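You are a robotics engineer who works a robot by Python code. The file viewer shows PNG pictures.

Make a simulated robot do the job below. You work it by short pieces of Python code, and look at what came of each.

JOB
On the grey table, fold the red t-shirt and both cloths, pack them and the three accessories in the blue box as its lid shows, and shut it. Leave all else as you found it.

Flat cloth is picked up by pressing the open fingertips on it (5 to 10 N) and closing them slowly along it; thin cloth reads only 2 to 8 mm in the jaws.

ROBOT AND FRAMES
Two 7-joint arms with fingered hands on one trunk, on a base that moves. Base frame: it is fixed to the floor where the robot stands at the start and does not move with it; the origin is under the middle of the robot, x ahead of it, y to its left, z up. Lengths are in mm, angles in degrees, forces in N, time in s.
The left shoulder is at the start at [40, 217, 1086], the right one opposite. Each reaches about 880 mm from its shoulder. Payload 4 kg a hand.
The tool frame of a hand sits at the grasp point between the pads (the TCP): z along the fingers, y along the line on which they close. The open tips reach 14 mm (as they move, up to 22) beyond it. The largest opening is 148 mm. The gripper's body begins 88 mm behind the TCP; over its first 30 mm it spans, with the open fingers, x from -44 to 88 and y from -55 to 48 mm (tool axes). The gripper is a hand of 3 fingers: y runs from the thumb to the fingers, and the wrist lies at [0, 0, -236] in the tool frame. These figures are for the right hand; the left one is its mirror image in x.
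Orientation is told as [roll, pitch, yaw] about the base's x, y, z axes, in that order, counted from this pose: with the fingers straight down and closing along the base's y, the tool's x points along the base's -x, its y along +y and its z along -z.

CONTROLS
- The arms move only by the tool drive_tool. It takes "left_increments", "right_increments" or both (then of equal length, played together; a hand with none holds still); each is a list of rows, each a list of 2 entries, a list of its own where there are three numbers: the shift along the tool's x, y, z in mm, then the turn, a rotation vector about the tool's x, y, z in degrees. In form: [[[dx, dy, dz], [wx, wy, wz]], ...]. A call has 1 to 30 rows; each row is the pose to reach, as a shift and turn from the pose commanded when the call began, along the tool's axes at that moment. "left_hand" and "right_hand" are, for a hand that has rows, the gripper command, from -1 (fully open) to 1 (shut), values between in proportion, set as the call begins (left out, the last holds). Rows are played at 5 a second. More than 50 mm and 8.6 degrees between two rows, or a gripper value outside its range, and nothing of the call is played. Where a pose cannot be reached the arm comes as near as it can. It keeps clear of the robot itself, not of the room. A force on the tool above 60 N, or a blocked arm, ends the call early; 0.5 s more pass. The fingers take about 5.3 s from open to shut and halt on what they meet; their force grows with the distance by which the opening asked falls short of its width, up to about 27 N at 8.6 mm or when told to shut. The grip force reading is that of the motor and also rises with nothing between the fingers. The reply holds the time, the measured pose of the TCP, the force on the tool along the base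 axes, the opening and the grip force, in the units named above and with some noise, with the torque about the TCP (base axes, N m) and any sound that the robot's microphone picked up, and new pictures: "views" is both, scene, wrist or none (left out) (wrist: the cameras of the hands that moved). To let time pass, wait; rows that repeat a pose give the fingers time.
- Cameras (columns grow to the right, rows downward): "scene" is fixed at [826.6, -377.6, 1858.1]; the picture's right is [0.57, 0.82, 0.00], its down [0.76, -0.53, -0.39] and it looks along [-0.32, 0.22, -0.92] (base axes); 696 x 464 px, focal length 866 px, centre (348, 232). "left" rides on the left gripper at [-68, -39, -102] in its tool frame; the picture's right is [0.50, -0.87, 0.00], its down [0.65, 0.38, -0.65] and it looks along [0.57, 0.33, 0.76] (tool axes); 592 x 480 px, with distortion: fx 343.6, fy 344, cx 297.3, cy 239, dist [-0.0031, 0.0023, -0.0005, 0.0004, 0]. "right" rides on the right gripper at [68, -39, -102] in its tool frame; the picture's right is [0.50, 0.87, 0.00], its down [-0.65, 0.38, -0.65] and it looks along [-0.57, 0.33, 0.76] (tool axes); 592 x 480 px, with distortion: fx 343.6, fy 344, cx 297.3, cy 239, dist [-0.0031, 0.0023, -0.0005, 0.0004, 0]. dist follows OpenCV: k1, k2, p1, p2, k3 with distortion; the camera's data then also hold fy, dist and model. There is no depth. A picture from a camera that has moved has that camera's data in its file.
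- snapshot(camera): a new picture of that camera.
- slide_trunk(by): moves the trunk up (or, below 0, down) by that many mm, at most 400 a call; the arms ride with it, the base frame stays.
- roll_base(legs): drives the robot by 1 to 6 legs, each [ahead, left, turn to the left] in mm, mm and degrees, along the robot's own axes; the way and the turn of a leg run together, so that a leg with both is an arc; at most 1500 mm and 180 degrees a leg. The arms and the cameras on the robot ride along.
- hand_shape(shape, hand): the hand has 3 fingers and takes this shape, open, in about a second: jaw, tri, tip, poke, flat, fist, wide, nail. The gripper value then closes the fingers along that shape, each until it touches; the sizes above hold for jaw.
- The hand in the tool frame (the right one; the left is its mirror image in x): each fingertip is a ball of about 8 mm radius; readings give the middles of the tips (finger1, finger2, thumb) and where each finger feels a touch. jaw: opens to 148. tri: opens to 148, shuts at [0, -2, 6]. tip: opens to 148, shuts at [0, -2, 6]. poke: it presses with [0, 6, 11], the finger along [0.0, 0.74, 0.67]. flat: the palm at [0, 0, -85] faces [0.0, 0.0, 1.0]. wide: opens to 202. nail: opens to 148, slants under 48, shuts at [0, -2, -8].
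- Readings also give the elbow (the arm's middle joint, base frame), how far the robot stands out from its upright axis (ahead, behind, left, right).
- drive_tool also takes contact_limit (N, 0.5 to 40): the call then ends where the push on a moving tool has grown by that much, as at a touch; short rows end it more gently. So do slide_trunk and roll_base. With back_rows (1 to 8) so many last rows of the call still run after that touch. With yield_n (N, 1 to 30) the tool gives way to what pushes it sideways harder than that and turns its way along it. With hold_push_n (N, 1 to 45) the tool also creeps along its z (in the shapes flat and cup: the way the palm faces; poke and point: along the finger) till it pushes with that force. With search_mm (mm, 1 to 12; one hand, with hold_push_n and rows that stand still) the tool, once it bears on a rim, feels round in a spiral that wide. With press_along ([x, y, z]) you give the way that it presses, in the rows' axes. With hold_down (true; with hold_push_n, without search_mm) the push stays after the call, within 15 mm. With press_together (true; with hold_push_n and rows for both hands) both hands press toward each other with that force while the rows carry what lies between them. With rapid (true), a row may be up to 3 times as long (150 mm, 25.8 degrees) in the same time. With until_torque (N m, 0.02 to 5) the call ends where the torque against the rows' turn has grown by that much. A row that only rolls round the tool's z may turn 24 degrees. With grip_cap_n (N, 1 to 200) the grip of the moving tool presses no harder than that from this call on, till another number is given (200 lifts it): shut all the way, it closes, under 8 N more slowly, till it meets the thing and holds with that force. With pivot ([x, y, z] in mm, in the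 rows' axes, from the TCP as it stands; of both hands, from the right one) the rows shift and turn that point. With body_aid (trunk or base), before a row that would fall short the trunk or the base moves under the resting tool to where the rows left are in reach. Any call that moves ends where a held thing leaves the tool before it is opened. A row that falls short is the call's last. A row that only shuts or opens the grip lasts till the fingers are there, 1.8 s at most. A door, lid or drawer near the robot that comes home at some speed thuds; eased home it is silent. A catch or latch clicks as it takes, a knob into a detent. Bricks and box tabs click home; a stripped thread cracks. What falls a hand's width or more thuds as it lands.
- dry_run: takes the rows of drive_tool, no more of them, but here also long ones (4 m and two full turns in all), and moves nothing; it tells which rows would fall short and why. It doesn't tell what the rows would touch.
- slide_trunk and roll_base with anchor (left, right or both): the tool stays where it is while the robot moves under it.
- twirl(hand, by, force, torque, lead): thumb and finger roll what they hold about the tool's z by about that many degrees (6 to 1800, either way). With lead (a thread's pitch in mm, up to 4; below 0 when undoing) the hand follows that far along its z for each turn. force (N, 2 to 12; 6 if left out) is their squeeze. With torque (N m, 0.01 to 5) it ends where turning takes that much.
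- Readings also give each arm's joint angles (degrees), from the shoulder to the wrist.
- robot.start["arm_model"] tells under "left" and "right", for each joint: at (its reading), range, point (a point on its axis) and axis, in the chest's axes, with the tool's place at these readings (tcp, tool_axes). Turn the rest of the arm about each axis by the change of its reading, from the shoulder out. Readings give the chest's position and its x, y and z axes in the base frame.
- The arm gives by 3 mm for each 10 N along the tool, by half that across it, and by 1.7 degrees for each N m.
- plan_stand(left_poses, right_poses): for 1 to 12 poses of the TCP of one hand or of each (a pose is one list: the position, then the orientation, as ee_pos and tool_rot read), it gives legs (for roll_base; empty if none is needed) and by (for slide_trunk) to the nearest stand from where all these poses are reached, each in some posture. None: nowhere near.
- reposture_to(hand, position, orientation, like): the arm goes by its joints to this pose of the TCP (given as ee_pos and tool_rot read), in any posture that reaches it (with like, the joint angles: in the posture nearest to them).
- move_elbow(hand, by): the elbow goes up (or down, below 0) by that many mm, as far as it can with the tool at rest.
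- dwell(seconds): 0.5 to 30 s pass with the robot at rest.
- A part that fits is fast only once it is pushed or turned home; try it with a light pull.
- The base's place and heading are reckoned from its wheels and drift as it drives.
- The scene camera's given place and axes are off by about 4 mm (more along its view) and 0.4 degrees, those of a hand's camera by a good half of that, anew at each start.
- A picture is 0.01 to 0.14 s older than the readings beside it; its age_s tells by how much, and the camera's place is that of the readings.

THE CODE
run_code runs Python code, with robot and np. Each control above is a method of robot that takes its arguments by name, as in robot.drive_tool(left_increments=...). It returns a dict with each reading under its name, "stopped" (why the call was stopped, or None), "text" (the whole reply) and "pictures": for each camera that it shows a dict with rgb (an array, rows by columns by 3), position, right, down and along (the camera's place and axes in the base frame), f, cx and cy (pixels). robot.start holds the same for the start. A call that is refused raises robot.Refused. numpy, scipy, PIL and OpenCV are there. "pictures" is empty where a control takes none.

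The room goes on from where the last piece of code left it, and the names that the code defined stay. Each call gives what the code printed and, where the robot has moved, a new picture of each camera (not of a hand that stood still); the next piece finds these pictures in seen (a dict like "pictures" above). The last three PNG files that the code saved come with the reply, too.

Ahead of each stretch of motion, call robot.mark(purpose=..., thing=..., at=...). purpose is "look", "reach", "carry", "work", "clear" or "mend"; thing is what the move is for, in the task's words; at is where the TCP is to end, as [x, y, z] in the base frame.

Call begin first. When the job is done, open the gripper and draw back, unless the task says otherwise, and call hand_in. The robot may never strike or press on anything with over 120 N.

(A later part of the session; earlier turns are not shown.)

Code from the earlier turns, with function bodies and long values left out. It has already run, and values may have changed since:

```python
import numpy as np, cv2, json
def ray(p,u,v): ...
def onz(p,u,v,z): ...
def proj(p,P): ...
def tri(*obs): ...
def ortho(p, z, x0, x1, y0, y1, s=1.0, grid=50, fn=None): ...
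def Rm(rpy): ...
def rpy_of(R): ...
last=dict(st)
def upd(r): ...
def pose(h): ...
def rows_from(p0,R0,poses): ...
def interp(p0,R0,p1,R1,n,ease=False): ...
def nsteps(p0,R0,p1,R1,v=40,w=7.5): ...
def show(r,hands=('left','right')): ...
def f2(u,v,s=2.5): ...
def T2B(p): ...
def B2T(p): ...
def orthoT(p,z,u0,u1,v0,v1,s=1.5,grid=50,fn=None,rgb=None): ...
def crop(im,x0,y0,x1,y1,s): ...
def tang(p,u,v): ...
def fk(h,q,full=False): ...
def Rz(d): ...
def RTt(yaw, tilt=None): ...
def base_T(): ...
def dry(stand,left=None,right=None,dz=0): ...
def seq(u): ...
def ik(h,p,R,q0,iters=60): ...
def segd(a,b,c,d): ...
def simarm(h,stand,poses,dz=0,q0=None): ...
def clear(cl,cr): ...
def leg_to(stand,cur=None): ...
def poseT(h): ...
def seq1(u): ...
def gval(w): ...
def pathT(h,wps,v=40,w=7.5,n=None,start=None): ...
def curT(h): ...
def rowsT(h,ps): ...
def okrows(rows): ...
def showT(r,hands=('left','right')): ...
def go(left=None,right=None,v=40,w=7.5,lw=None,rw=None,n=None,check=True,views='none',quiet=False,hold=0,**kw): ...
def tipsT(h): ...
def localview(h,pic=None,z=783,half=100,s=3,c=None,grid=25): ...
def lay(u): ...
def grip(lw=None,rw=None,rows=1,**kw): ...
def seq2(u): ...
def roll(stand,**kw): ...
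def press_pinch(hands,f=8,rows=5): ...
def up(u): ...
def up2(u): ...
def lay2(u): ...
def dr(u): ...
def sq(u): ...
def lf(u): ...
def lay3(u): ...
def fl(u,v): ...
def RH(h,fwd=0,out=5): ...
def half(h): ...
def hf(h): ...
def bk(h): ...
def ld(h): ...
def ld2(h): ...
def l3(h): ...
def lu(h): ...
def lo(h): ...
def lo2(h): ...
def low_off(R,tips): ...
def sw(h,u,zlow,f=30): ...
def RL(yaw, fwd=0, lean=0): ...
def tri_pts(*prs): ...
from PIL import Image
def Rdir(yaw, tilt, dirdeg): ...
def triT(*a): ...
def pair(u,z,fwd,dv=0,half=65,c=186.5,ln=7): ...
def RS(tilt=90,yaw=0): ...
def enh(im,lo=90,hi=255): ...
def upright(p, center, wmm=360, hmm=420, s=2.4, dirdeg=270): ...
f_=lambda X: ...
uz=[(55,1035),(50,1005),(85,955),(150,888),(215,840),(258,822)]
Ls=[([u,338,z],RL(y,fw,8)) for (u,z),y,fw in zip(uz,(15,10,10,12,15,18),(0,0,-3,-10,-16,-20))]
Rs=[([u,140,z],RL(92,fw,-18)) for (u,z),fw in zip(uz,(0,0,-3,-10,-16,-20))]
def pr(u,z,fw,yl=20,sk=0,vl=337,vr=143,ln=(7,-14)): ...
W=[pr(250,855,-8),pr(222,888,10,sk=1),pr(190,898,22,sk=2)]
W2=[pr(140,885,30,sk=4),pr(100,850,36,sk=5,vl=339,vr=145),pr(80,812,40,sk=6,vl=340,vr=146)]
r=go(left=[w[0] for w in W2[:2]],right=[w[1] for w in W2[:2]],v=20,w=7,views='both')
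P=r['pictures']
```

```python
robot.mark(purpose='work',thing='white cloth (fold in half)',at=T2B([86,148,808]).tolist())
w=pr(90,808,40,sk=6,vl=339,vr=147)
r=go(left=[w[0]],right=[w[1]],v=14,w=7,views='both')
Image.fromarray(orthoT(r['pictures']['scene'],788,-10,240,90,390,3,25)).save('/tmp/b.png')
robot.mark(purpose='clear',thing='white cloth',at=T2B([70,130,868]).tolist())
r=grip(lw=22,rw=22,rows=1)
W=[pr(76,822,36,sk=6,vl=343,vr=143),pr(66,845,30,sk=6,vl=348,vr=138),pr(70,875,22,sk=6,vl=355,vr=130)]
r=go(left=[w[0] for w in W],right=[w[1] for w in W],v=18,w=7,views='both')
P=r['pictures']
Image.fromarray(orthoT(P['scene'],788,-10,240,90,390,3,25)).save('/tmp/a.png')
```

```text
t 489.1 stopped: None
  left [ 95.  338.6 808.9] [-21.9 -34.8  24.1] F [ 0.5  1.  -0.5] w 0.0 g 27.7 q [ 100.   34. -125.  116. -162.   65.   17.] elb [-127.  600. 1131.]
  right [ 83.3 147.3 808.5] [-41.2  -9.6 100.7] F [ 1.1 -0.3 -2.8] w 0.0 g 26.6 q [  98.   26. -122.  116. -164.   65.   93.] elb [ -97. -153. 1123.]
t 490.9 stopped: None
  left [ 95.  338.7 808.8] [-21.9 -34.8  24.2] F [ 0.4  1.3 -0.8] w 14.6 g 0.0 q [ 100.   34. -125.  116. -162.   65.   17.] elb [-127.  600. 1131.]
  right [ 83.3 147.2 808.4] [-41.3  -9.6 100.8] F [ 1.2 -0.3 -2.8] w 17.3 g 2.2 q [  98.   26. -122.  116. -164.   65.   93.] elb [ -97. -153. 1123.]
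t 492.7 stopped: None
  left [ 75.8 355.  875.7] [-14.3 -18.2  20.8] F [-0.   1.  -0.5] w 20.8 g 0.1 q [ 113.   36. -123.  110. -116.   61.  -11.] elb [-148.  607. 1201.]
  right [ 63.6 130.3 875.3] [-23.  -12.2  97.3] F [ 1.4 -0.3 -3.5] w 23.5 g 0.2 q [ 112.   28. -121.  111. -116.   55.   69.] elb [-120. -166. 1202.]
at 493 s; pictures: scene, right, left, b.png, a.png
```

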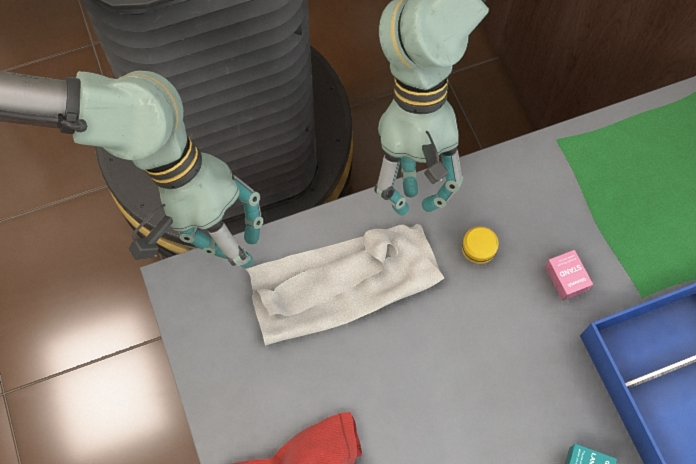

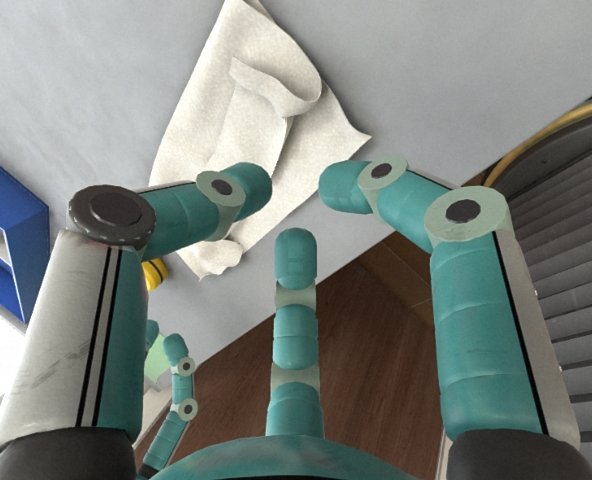

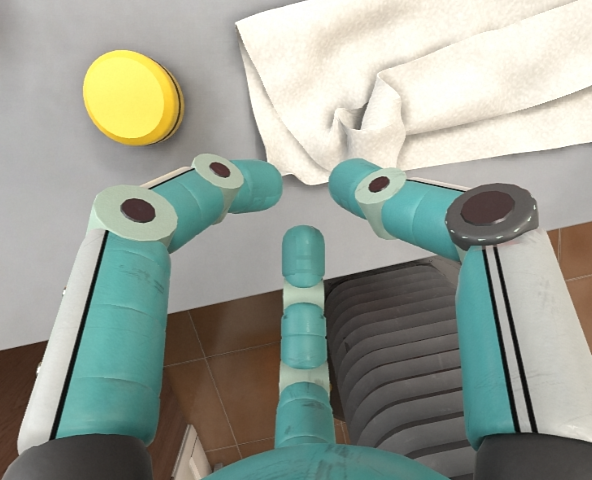

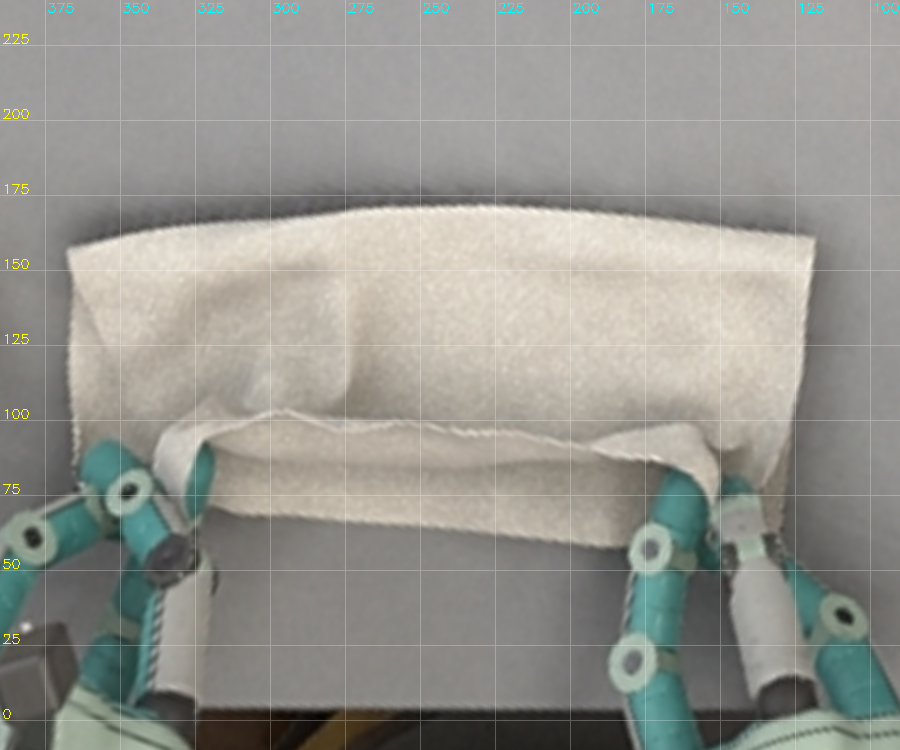

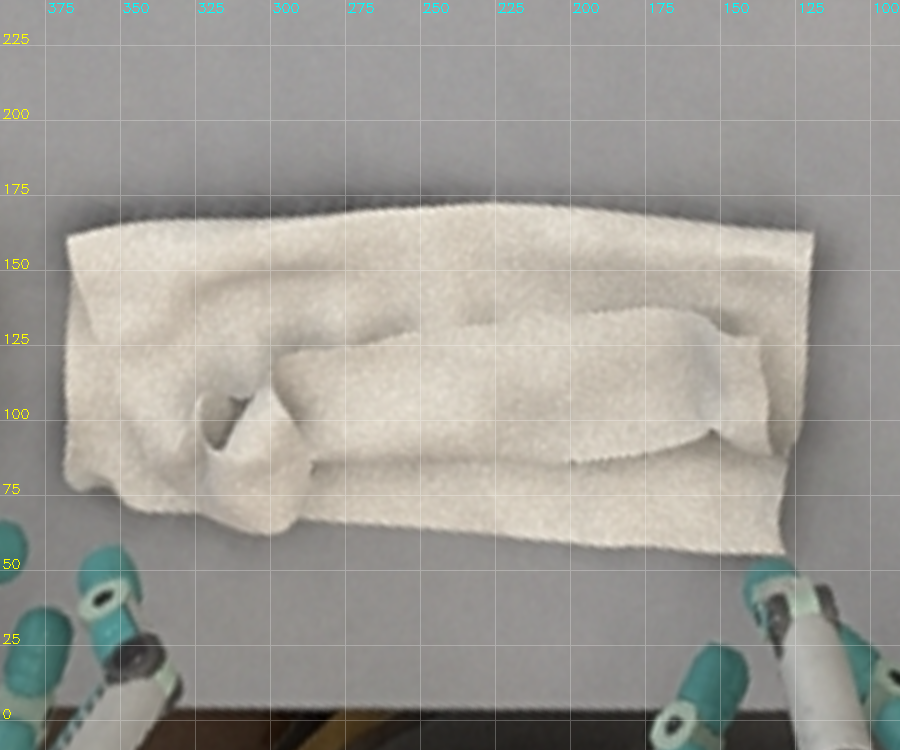

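```python
Image.fromarray(np.hstack([enh(crop(P['left']['rgb'],230,0,470,200,3.8),110,255),enh(crop(P['right']['rgb'],170,0,410,200,3.8),110,255)])).save('/tmp/a.png')
Image.fromarray(enh(crop(P['scene']['rgb'],240,210,460,360,6),70,230)).save('/tmp/b.png')
print(triT((P['scene'],383,263),(P['left'],378,73)))
print(triT((P['scene'],271,313),(P['right'],232,57)))
print(triT((P['scene'],271,291),(P['right'],298,100)))
```

```text
(array([122.3, 298.1, 810.3]), [2.1, 2.1])
(array([135.8, 137.9, 817. ]), [1.8, 1.8])
(array([101.1, 146.9, 791.2]), [4.2, 4.2])
at 493 s; pictures: a.png, b.png
```

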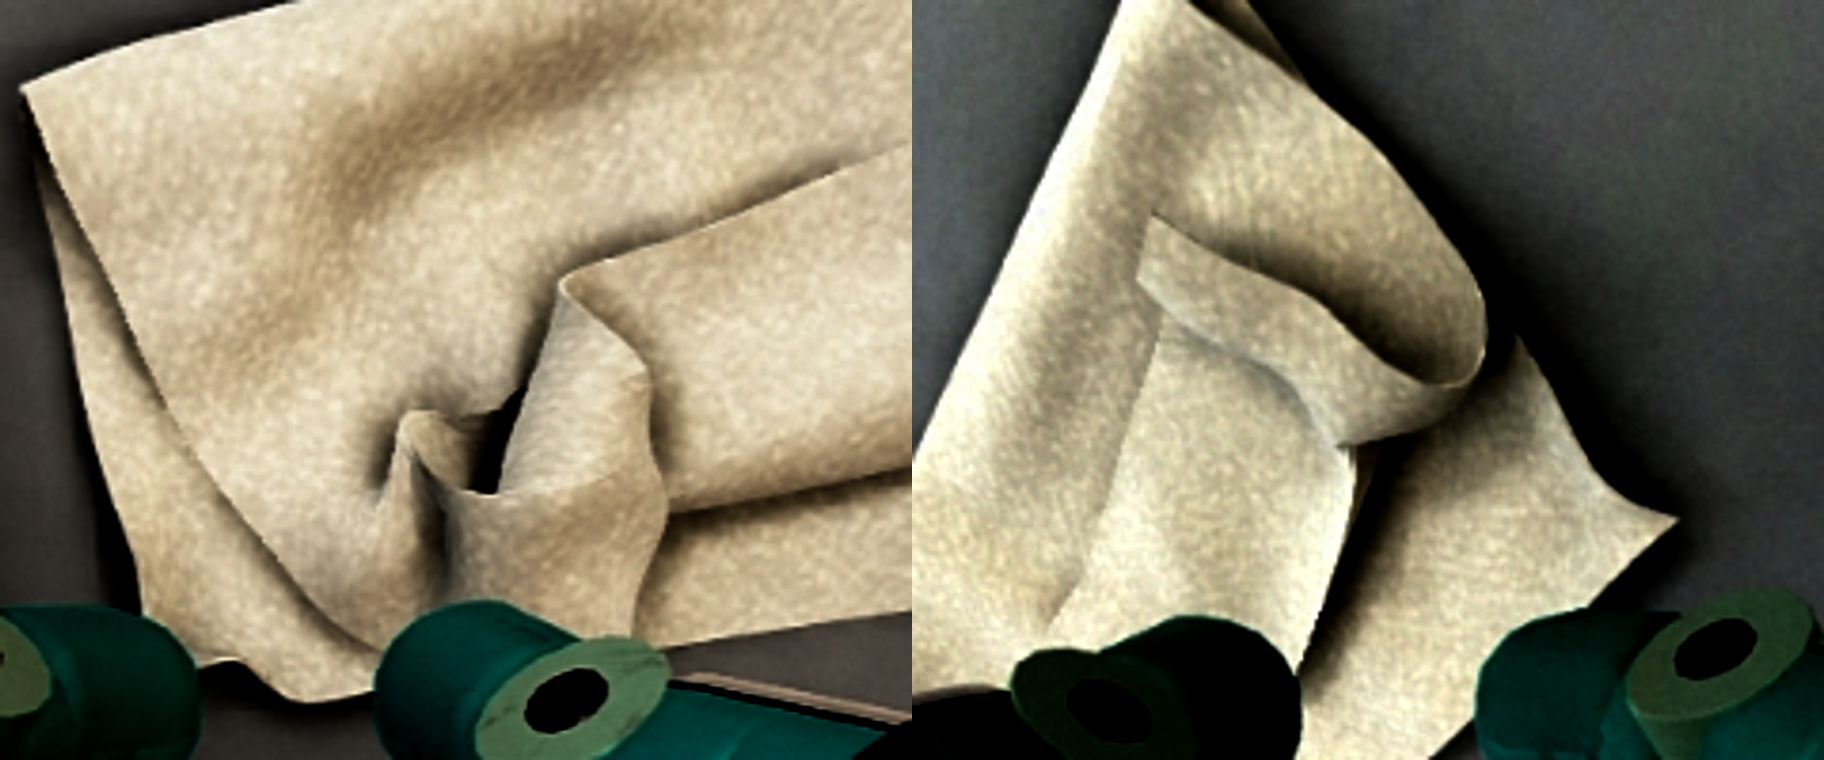

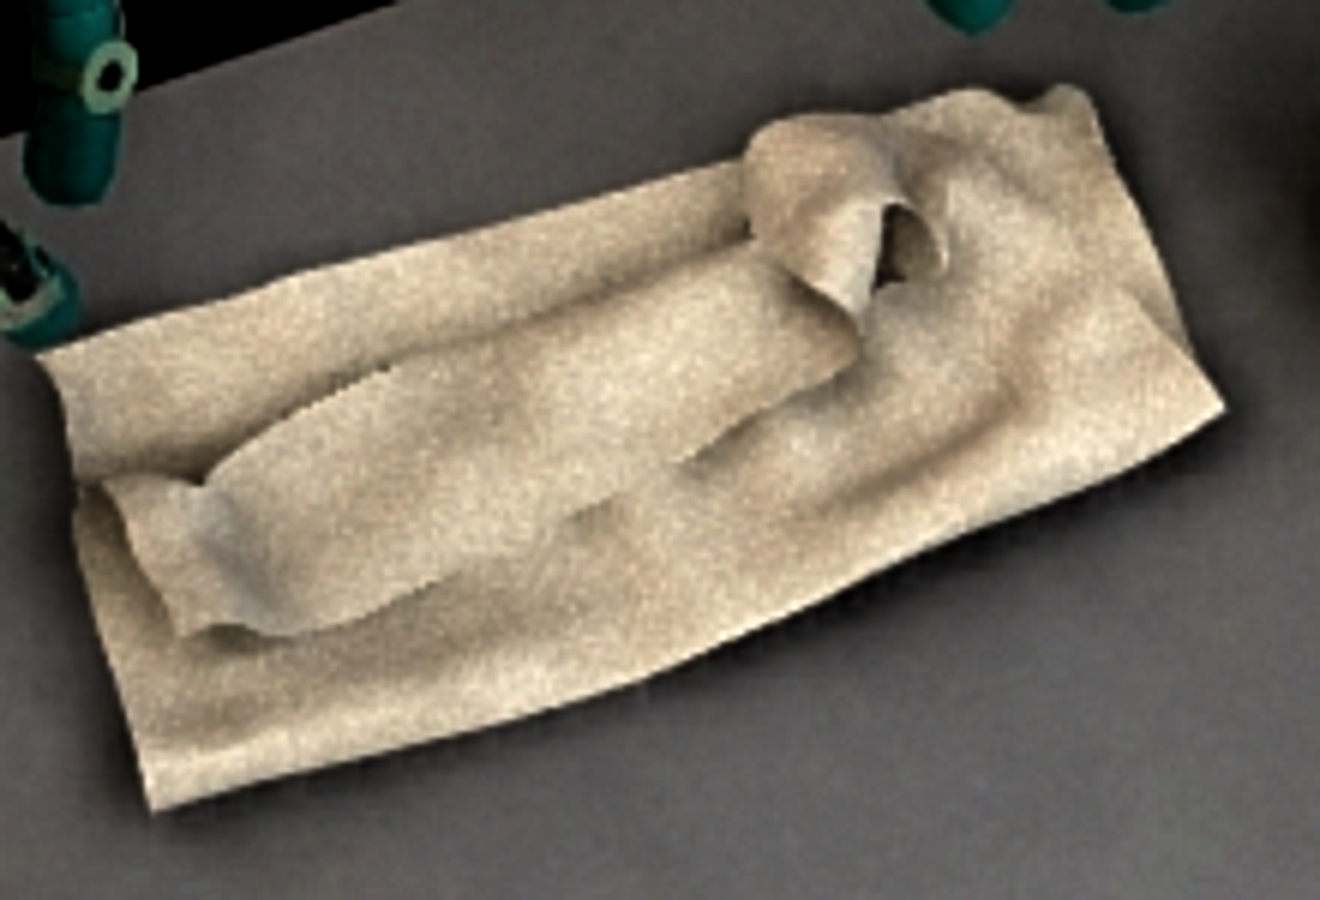

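```python
Rg=Rdir(100,36,290); C_=np.array([125,147,809.]); G=C_-6*Rg[:,2]; pre=G-Rg[:,2]*40
print(Rg[:,2],dry(None,right=[(pre,Rg),(G,Rg)]))
for yw in(80,100,140,200):
    R_=Rdir(yw,36,290); print(yw,[ (G+R_@np.array(t)).round() for t in([21,12,6],[-21,12,6],[0,-25,6])])
```

```text
[-0.2  0.6 -0.8] every row is in reach
80 [array([109., 131., 802.]), array([118., 165., 823.]), array([149., 145., 802.])]
100 [array([116., 128., 798.]), array([111., 162., 822.]), array([149., 152., 806.])]
140 [array([132., 129., 795.]), array([102., 149., 816.]), array([142., 164., 816.])]
200 [array([148., 145., 802.]), array([109., 131., 802.]), array([118., 166., 824.])]
at 493 s; pictures: scene
```

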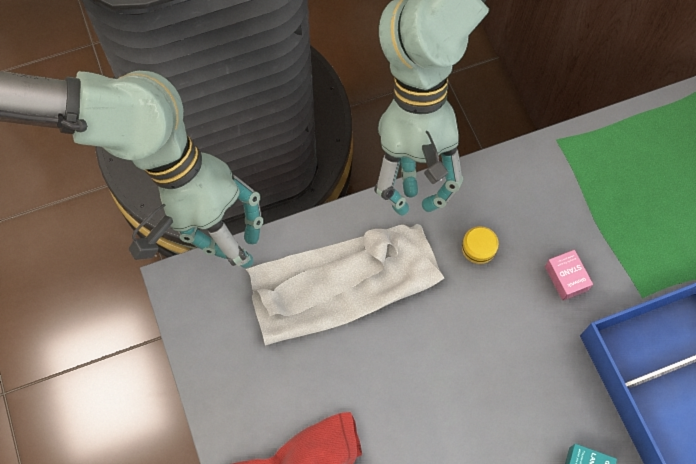

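```python
Rg=Rdir(85,36,290); G=C_-6*Rg[:,2]+[0,-1,1]; pre=G-Rg[:,2]*38
robot.mark(purpose='mend',thing='white cloth (turn the lip out)',at=T2B(G).tolist())
r=go(right=[(pre,Rg),(G,Rg)],left=[([125,325,872],RL(45,4,10))],rw=34,v=18,w=7,views='wrist');a0=r['pictures']['right']['rgb'];l=r['pictures']['left']
r=grip(rw=0,rows=2,views='wrist');print(last['right_fingertips'])
Image.fromarray(np.hstack([a0,r['pictures']['right']['rgb']])).save('/tmp/a.png')
Image.fromarray(enh(crop(l['rgb'],180,40,460,300,3.5),110,255)).save('/tmp/b.png')
```

```text
t 496.0 stopped: None
  left [124.5 324.7 872.7] [-10.1   4.3  44. ] F [-0.4 -0.8 -0.3] w 20.8 g 0.1 q [ 106.   24. -117.   77.  -87.   76.  -22.] elb [-106.  541. 1174.]
  right [125.4 141.8 815.1] [ 17.1 -32.3  80.2] F [ 0.4 -0.1 -2.2] w 35.1 g 0.0 q [  88.   18. -108.   49.  -66.   85.   -0.] elb [ -81. -101. 1074.]
t 498.3 stopped: None
  right [125.3 142.  815.1] [ 17.1 -32.3  80.2] F [ 0.7  0.1 -2.3] w 0.0 g 26.8 q [  88.   18. -108.   49.  -66.   85.   -0.] elb [ -81. -101. 1074.]
[[5.3, 4.5, 6.7], [-5.0, 4.3, 7.2], [0.1, -5.1, 6.7]]
at 498 s; pictures: scene, right, left, a.png, b.png
```

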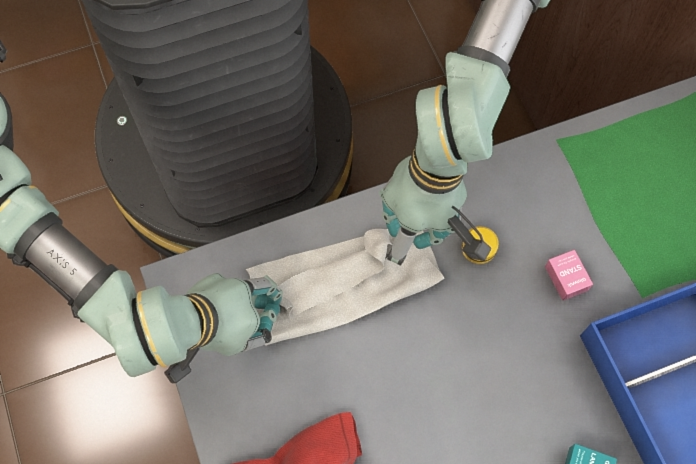

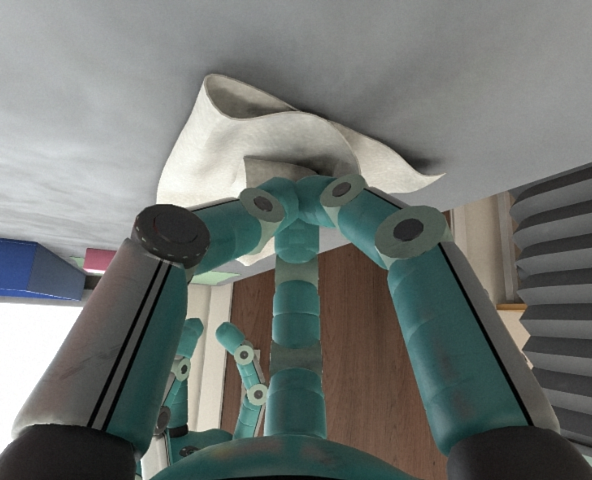

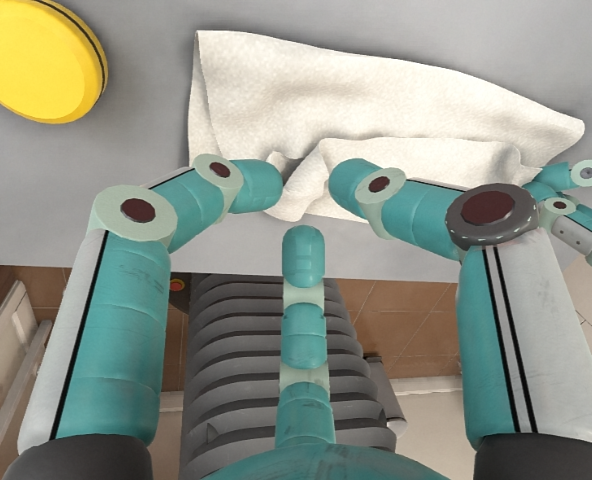

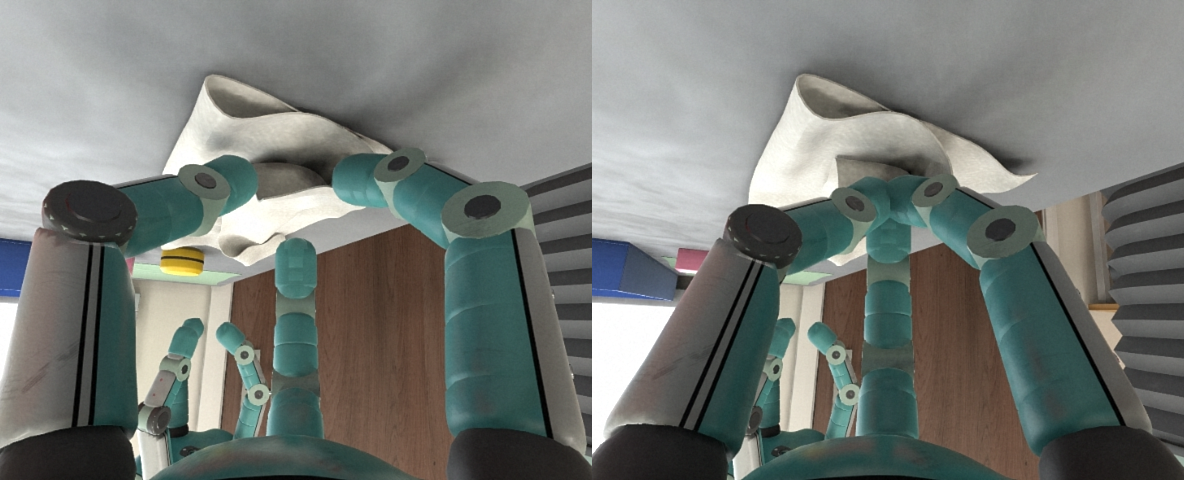

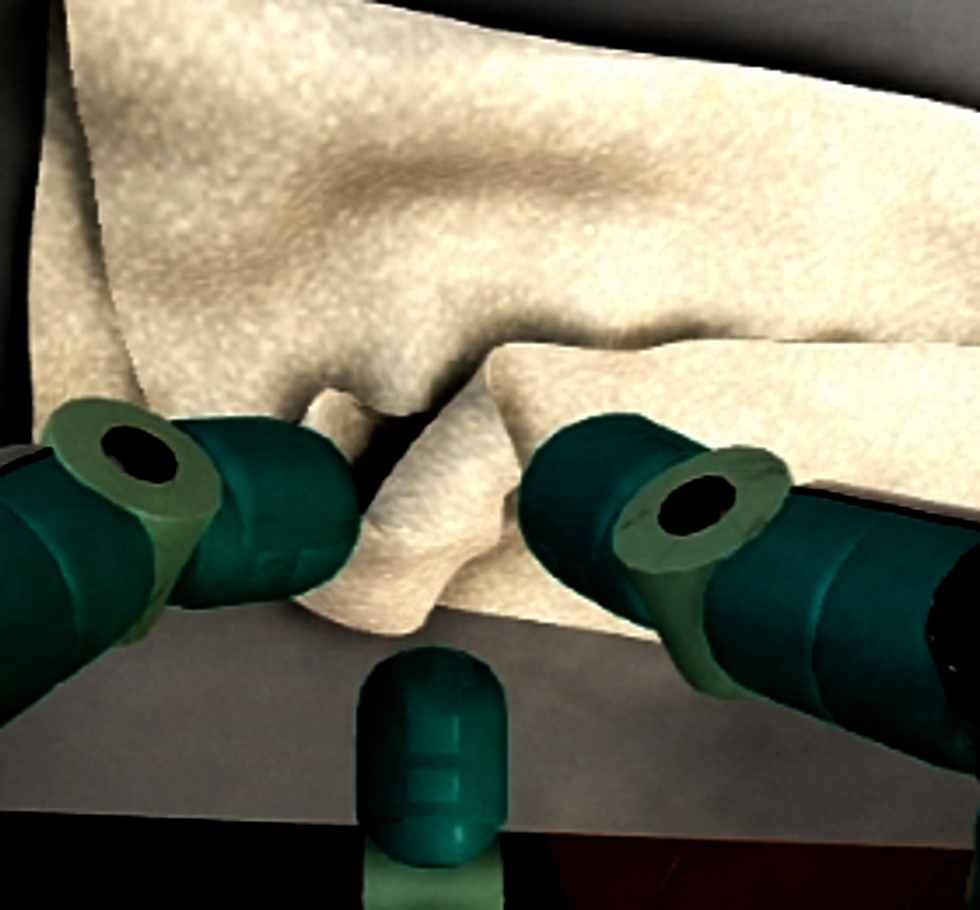

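```python
Q=seen
print(triT((P['right'],234,56),(Q['right'],244,156)),triT((P['scene'],270,316),(Q['right'],244,156)))
print('loop',triT((P['right'],321,88),(Q['right'],356,165)))
print('fold',triT((P['scene'],265,345),(Q['right'],206,74)))
print('near corner',triT((P['scene'],246,269),(Q['right'],445,174)))
print('D',triT((P['left'],378,73),(Q['left'],321,140)),triT((P['left'],361,129),(Q['left'],283,195)),triT((P['left'],338,108),(Q['left'],274,151)))
Image.fromarray(np.hstack([enh(crop(x,180,60,460,260,3.3),60,250) for x in(a0,Q['right']['rgb'])])).save('/tmp/a.png')
```

```text
(array([146.2, 150.3, 791.7]), [0.7, 0.7]) (array([140.7, 137.8, 799.5]), [8.1, 8.1])
loop (array([100.7, 133.8, 788.5]), [4.1, 4.1])
fold (array([164.1, 118.8, 785.4]), [2.3, 2.3])
near corner (array([ 57.5, 130.8, 786.4]), [2.6, 2.6])
D (array([125.3, 294.1, 790.6]), [0.1, 0.1]) (array([ 98.9, 313.6, 812.4]), [1.0, 1.0]) (array([112. , 318.4, 785.2]), [0.2, 0.2])
at 498 s; pictures: a.png
```

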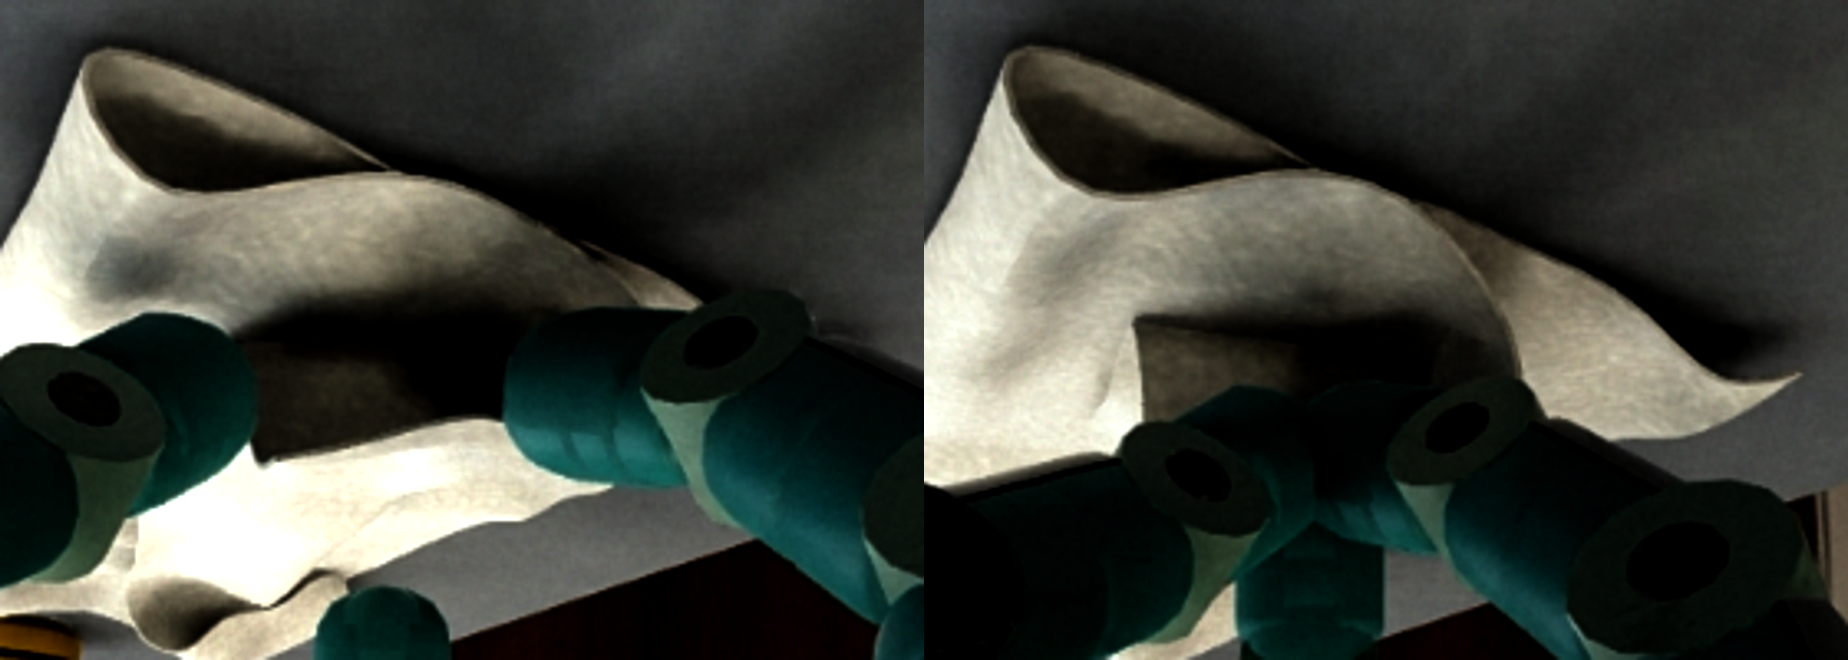

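```python
r=go(right=[(G+[1,0,2],Rg)],rw=32,n=5,quiet=True)
r=go(right=[(G+[2,11,-6],Rg)],v=8,views='wrist');a0=r['pictures']['right']['rgb']
r=grip(rw=0,rows=2,views='wrist');print(last['right_fingertips'])
Image.fromarray(np.hstack([enh(crop(x,180,60,460,300,3.3),40,250) for x in(a0,r['pictures']['right']['rgb'])])).save('/tmp/a.png')
```

```text
t 503.1 stopped: None
  right [127.4 153.1 809.2] [ 17.1 -32.3  80.2] F [ 0.4 -0.5 -2.4] w 32.4 g 0.0 q [  88.   16. -108.   47.  -66.   85.   -0.] elb [ -79.  -89. 1069.]
t 505.3 stopped: None
  right [127.6 153.  809.2] [ 17.1 -32.3  80.2] F [ 0.3 -0.5 -2.4] w 0.0 g 27.2 q [  88.   16. -108.   47.  -66.   85.   -0.] elb [ -79.  -89. 1069.]
[[5.2, 3.3, 7.6], [-4.3, 2.9, 7.7], [0.1, -8.9, 7.4]]
at 505 s; pictures: scene, right, a.png
```

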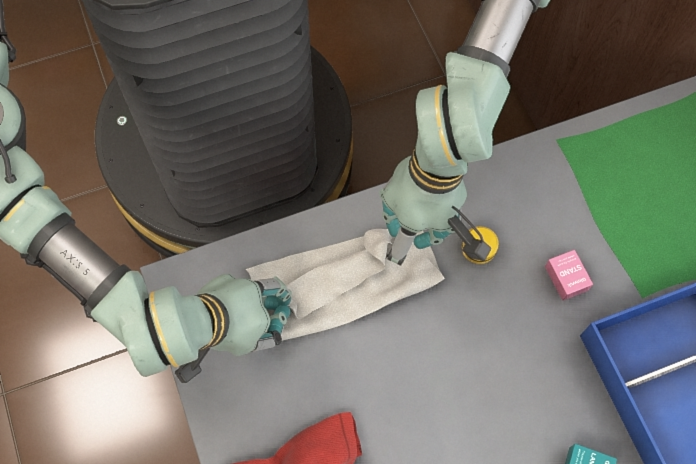

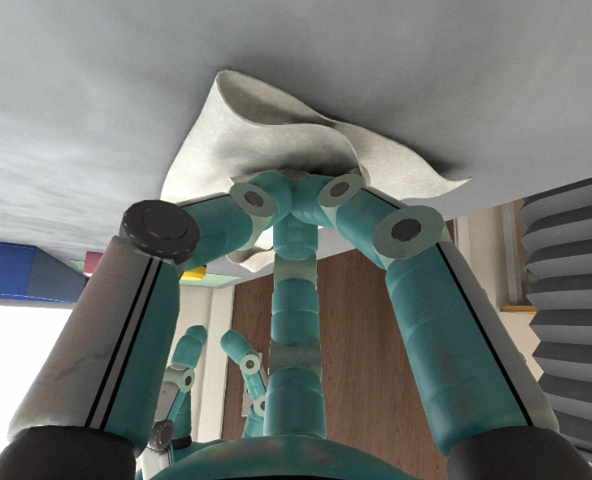

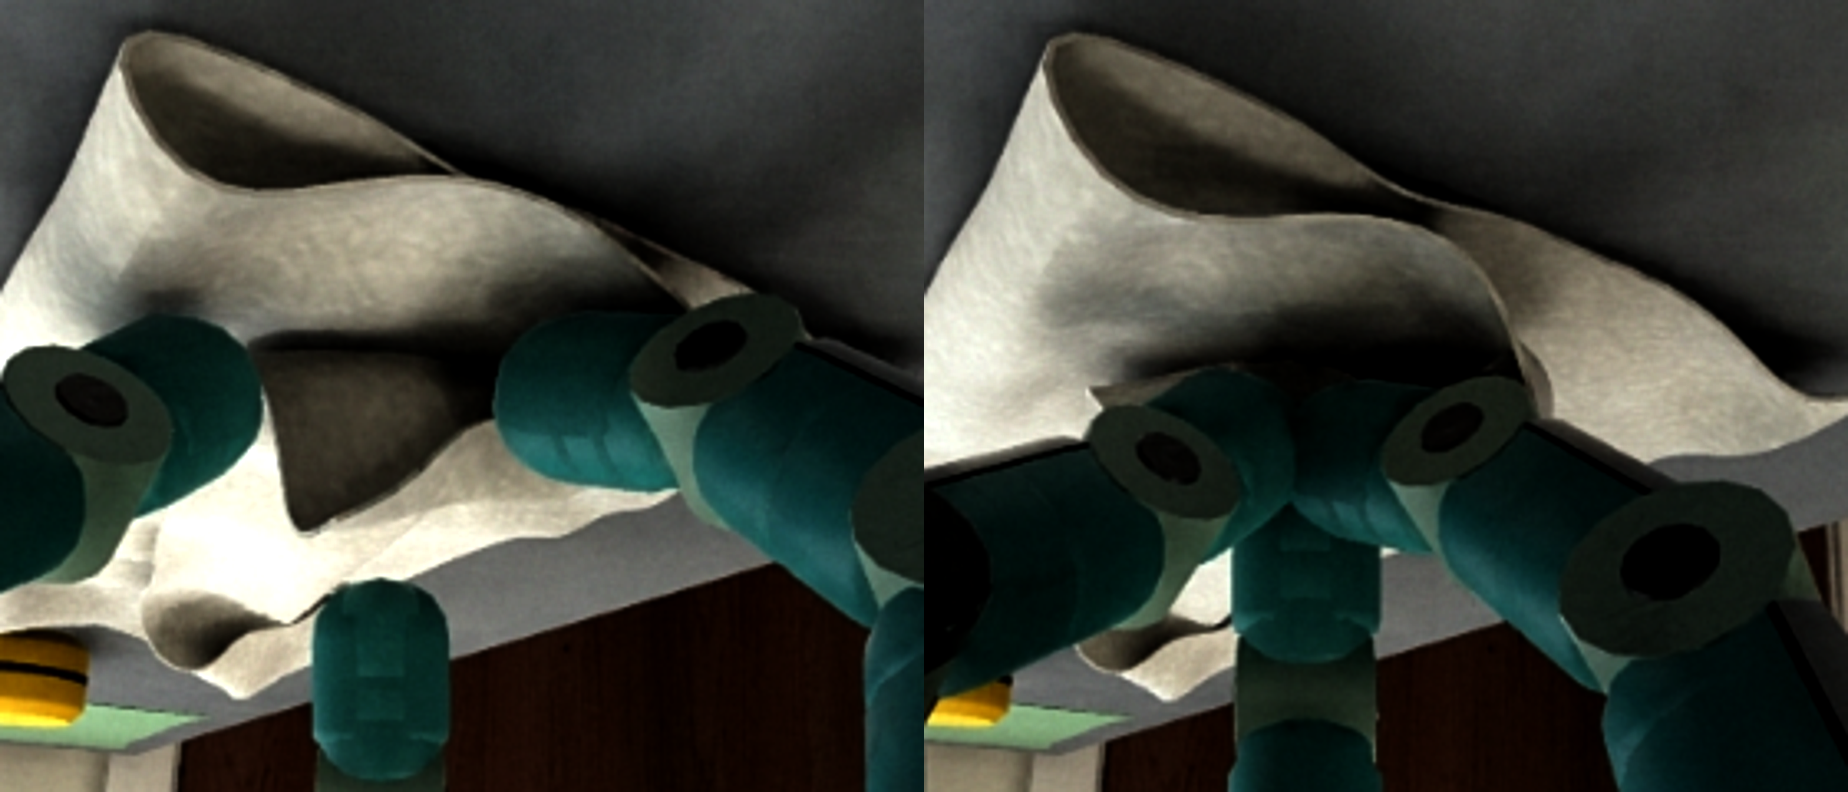

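```python
r=go(right=[([116,150,828],Rdir(85,30,280)),([92,146,842],Rdir(85,24,245))],v=12,w=6,views='both');print(last['right_fingertips'])
l=robot.snapshot(camera='left')['pictures']['left']
Image.fromarray(enh(crop(r['pictures']['scene']['rgb'],220,210,460,360,5),70,230)).save('/tmp/b.png')
```

```text
t 507.6 stopped: None
  right [ 90.9 146.2 843.2] [ -8.7 -22.8  86.8] F [ 0.4 -0.1 -2.7] w 0.0 g 26.9 q [ 104.   26. -119.   93.  -89.   50.   52.] elb [-104. -156. 1162.]
[[2.8, 0.1, 5.5], [-4.3, 2.9, 7.7], [-0.3, -7.6, 6.9]]
at 508 s; pictures: scene, right, b.png
```

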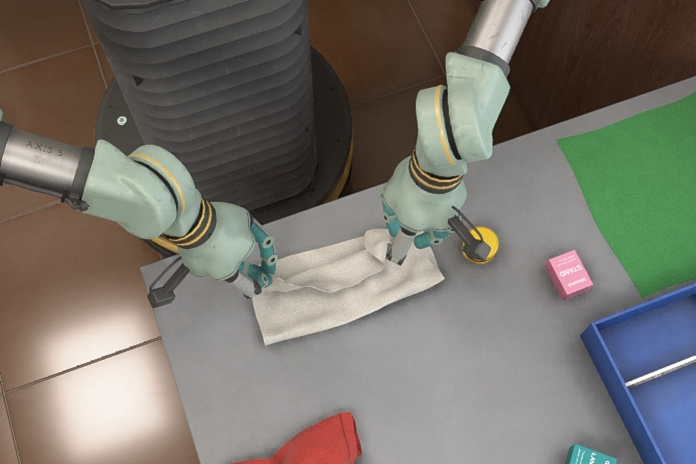

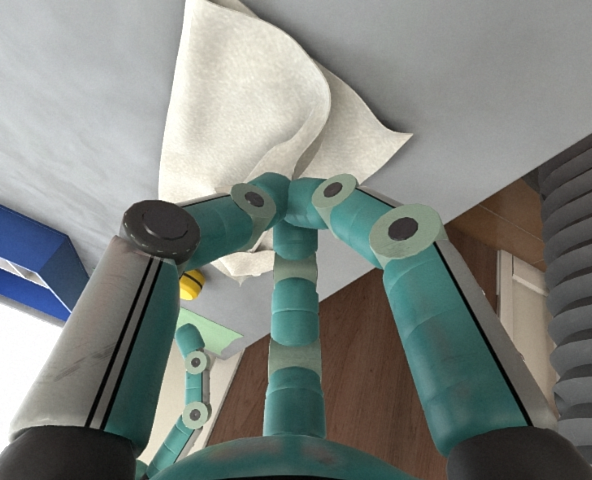

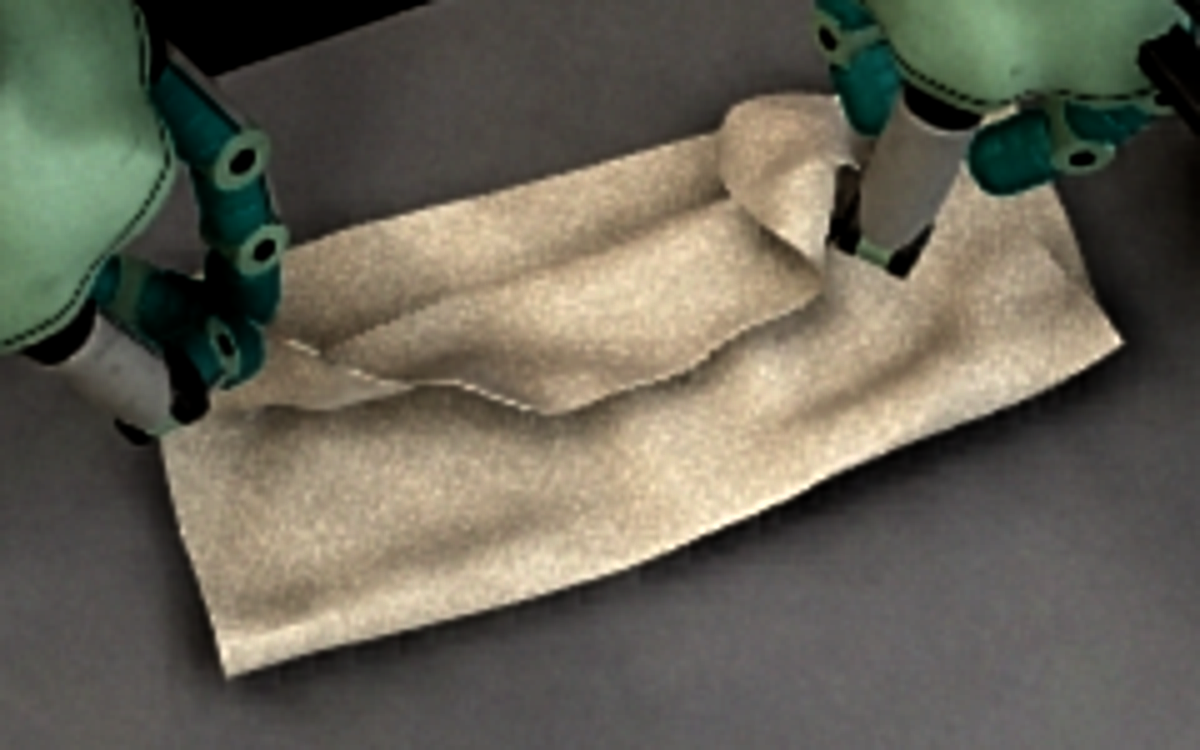

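```python
robot.mark(purpose='mend',thing='white cloth (turn the lip out)',at=T2B([50,362,802]).tolist())
Rs=[([66,143,826],Rdir(88,30,222))]
Ls=[([140,225,850],RL(60,-5,2)),([138,205,812],RL(60,-8,0))]
print(dry(None,left=f_(Ls),right=f_(Rs*2)))
r=go(left=Ls,right=Rs,lw=0,v=20,w=6,views='both')
Image.fromarray(enh(crop(r['pictures']['scene']['rgb'],220,190,460,360,4),70,230)).save('/tmp/b.png')
```

```text
every row is in reach
t 510.9 stopped: None
  left [141.1 202.8 811.9] [ 6.8  3.8 60. ] F [ 0.4 -0.9 -1. ] w 0.0 g 2.4 q [  91.  -13. -126.   19.  -85.  105.  -36.] elb [ -88.  311. 1081.]
  right [ 65.6 142.1 826.6] [-22.6 -20.4  92. ] F [ 1.   0.5 -2.5] w 0.0 g 26.9 q [ 106.   28. -125.  110. -125.   44.   87.] elb [-110. -164. 1171.]
at 511 s; pictures: scene, right, left, b.png
```

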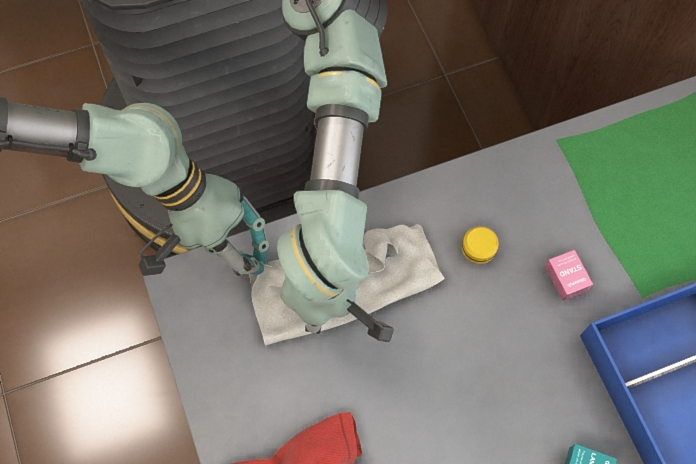

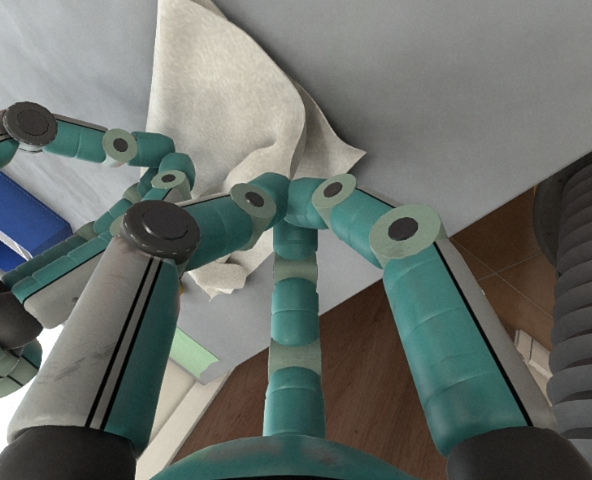

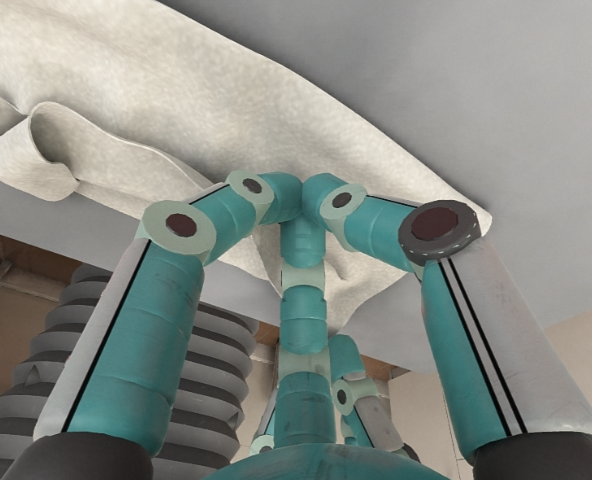

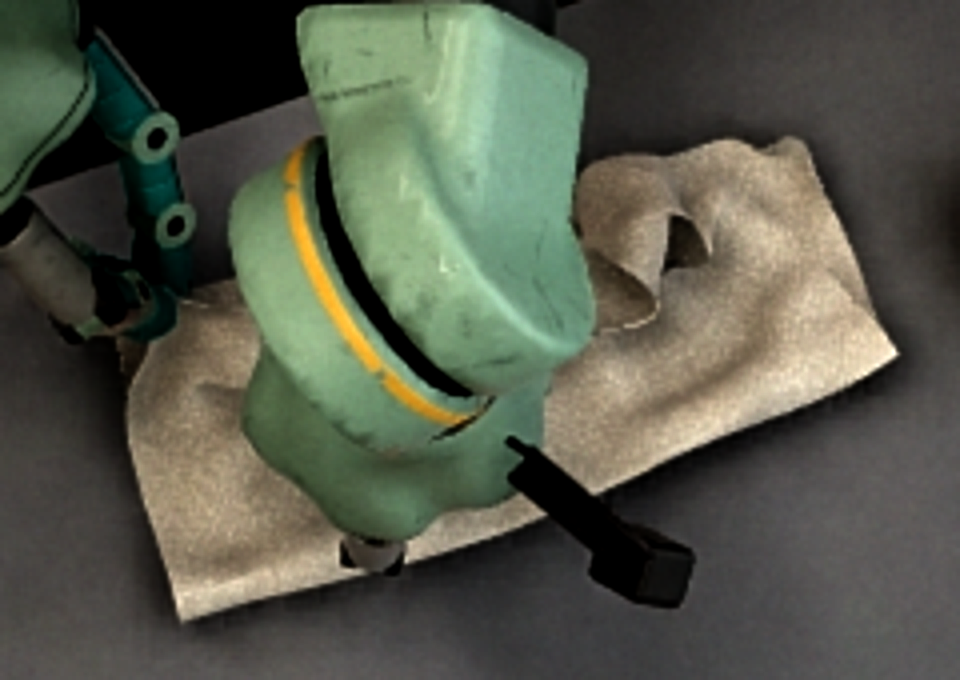

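```python
import inspect
ps = robot.snapshot(camera='scene')['pictures']['scene']
pl = robot.snapshot(camera='left')['pictures']['left']
pr = robot.snapshot(camera='right')['pictures']['right']
from PIL import Image
Image.fromarray(ps['rgb']).resize((1392,928), Image.LANCZOS).save('s.png')
Image.fromarray(pl['rgb']).save('l.png')
Image.fromarray(pr['rgb']).save('r.png')
print(poseT('left'), poseT('right'))
```

```text
(array([141.1, 202.8, 811.9]), array([[-0.5, -0.9, -0.1],
       [-0.9,  0.5,  0. ],
       [ 0.1,  0.1, -1. ]])) (array([ 65.6, 142.1, 826.6]), array([[ 0. , -0.9,  0.4],
       [-0.9,  0.1,  0.3],
       [-0.3, -0.4, -0.9]]))
at 511 s; pictures: s.png, l.png, r.png
```

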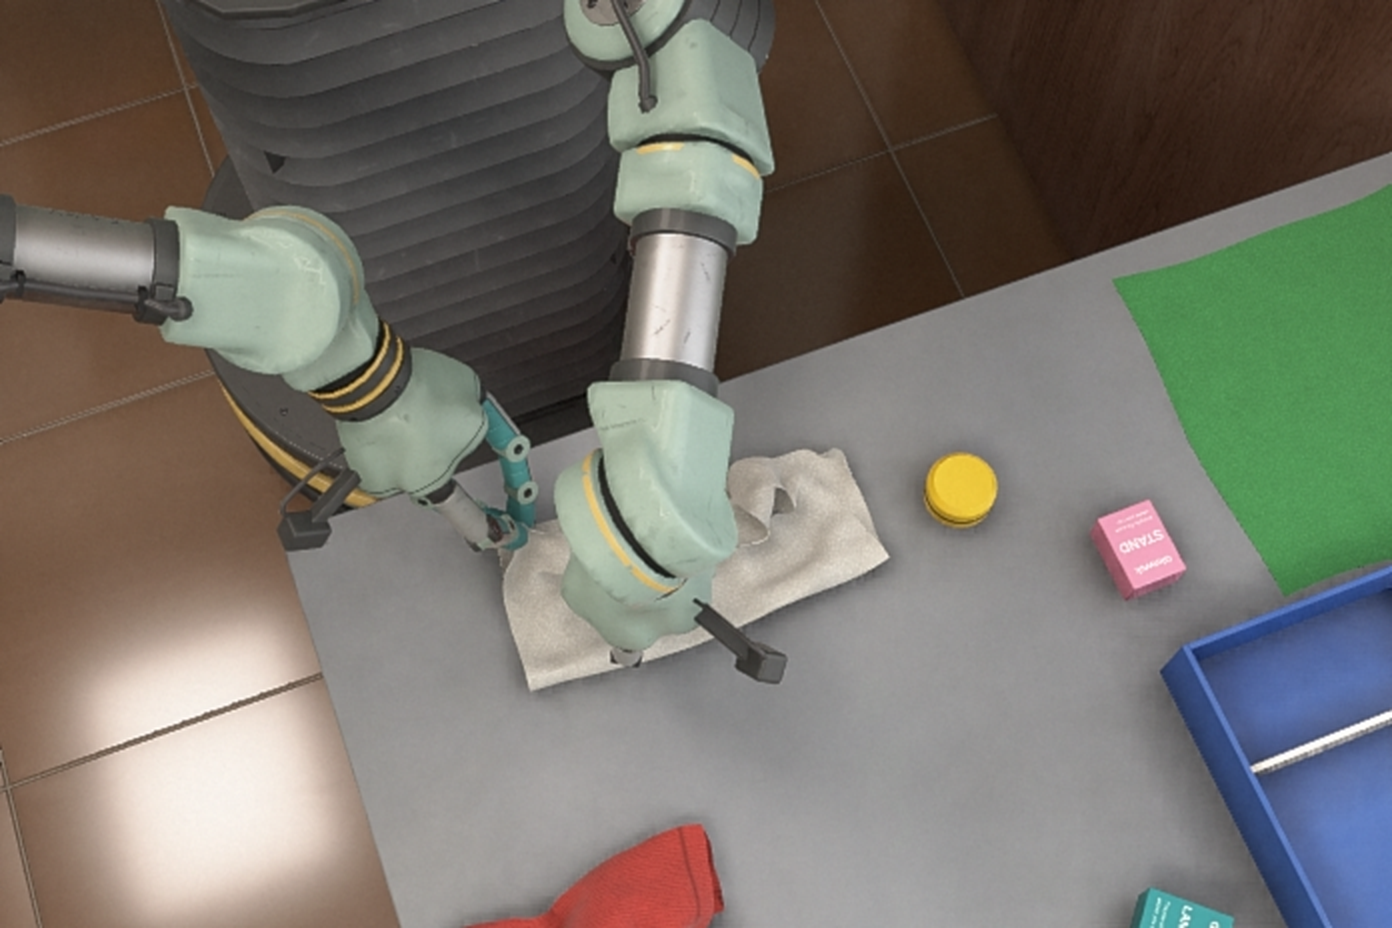

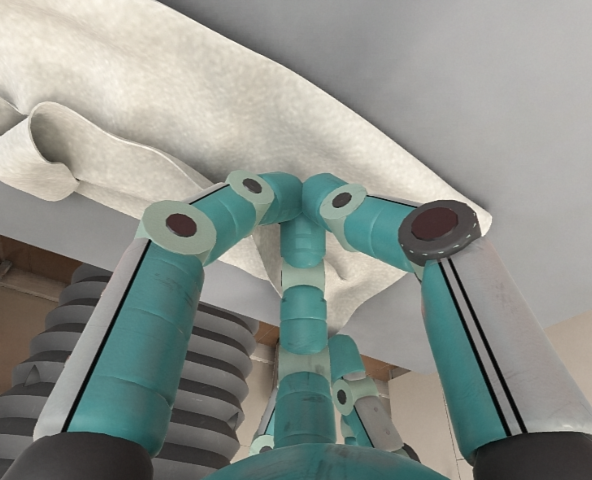

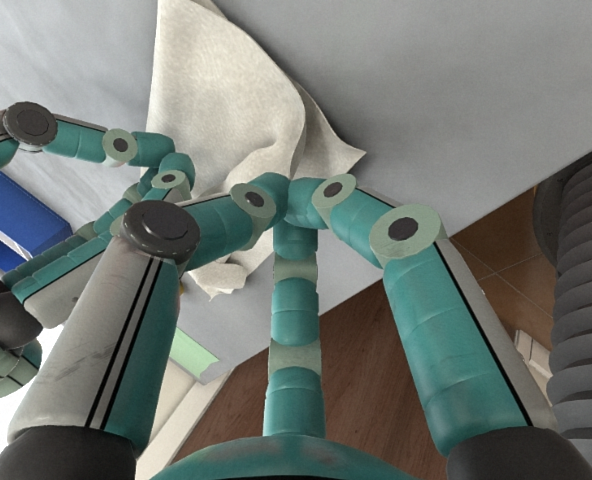

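```python
im=orthoT(ps,790,0,260,80,420,3.5,25,fn='o.png')
a=Image.fromarray(pl['rgb']).crop((0,0,400,330)).resize((1400,1155),Image.LANCZOS); a.save('l.png')
print(tipsT('left'),tipsT('right'))
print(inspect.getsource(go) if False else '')
```

```text
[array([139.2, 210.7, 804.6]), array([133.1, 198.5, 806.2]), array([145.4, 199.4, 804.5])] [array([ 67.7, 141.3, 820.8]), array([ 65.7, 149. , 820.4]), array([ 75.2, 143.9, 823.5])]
at 511 s; pictures: o.png, l.png
```

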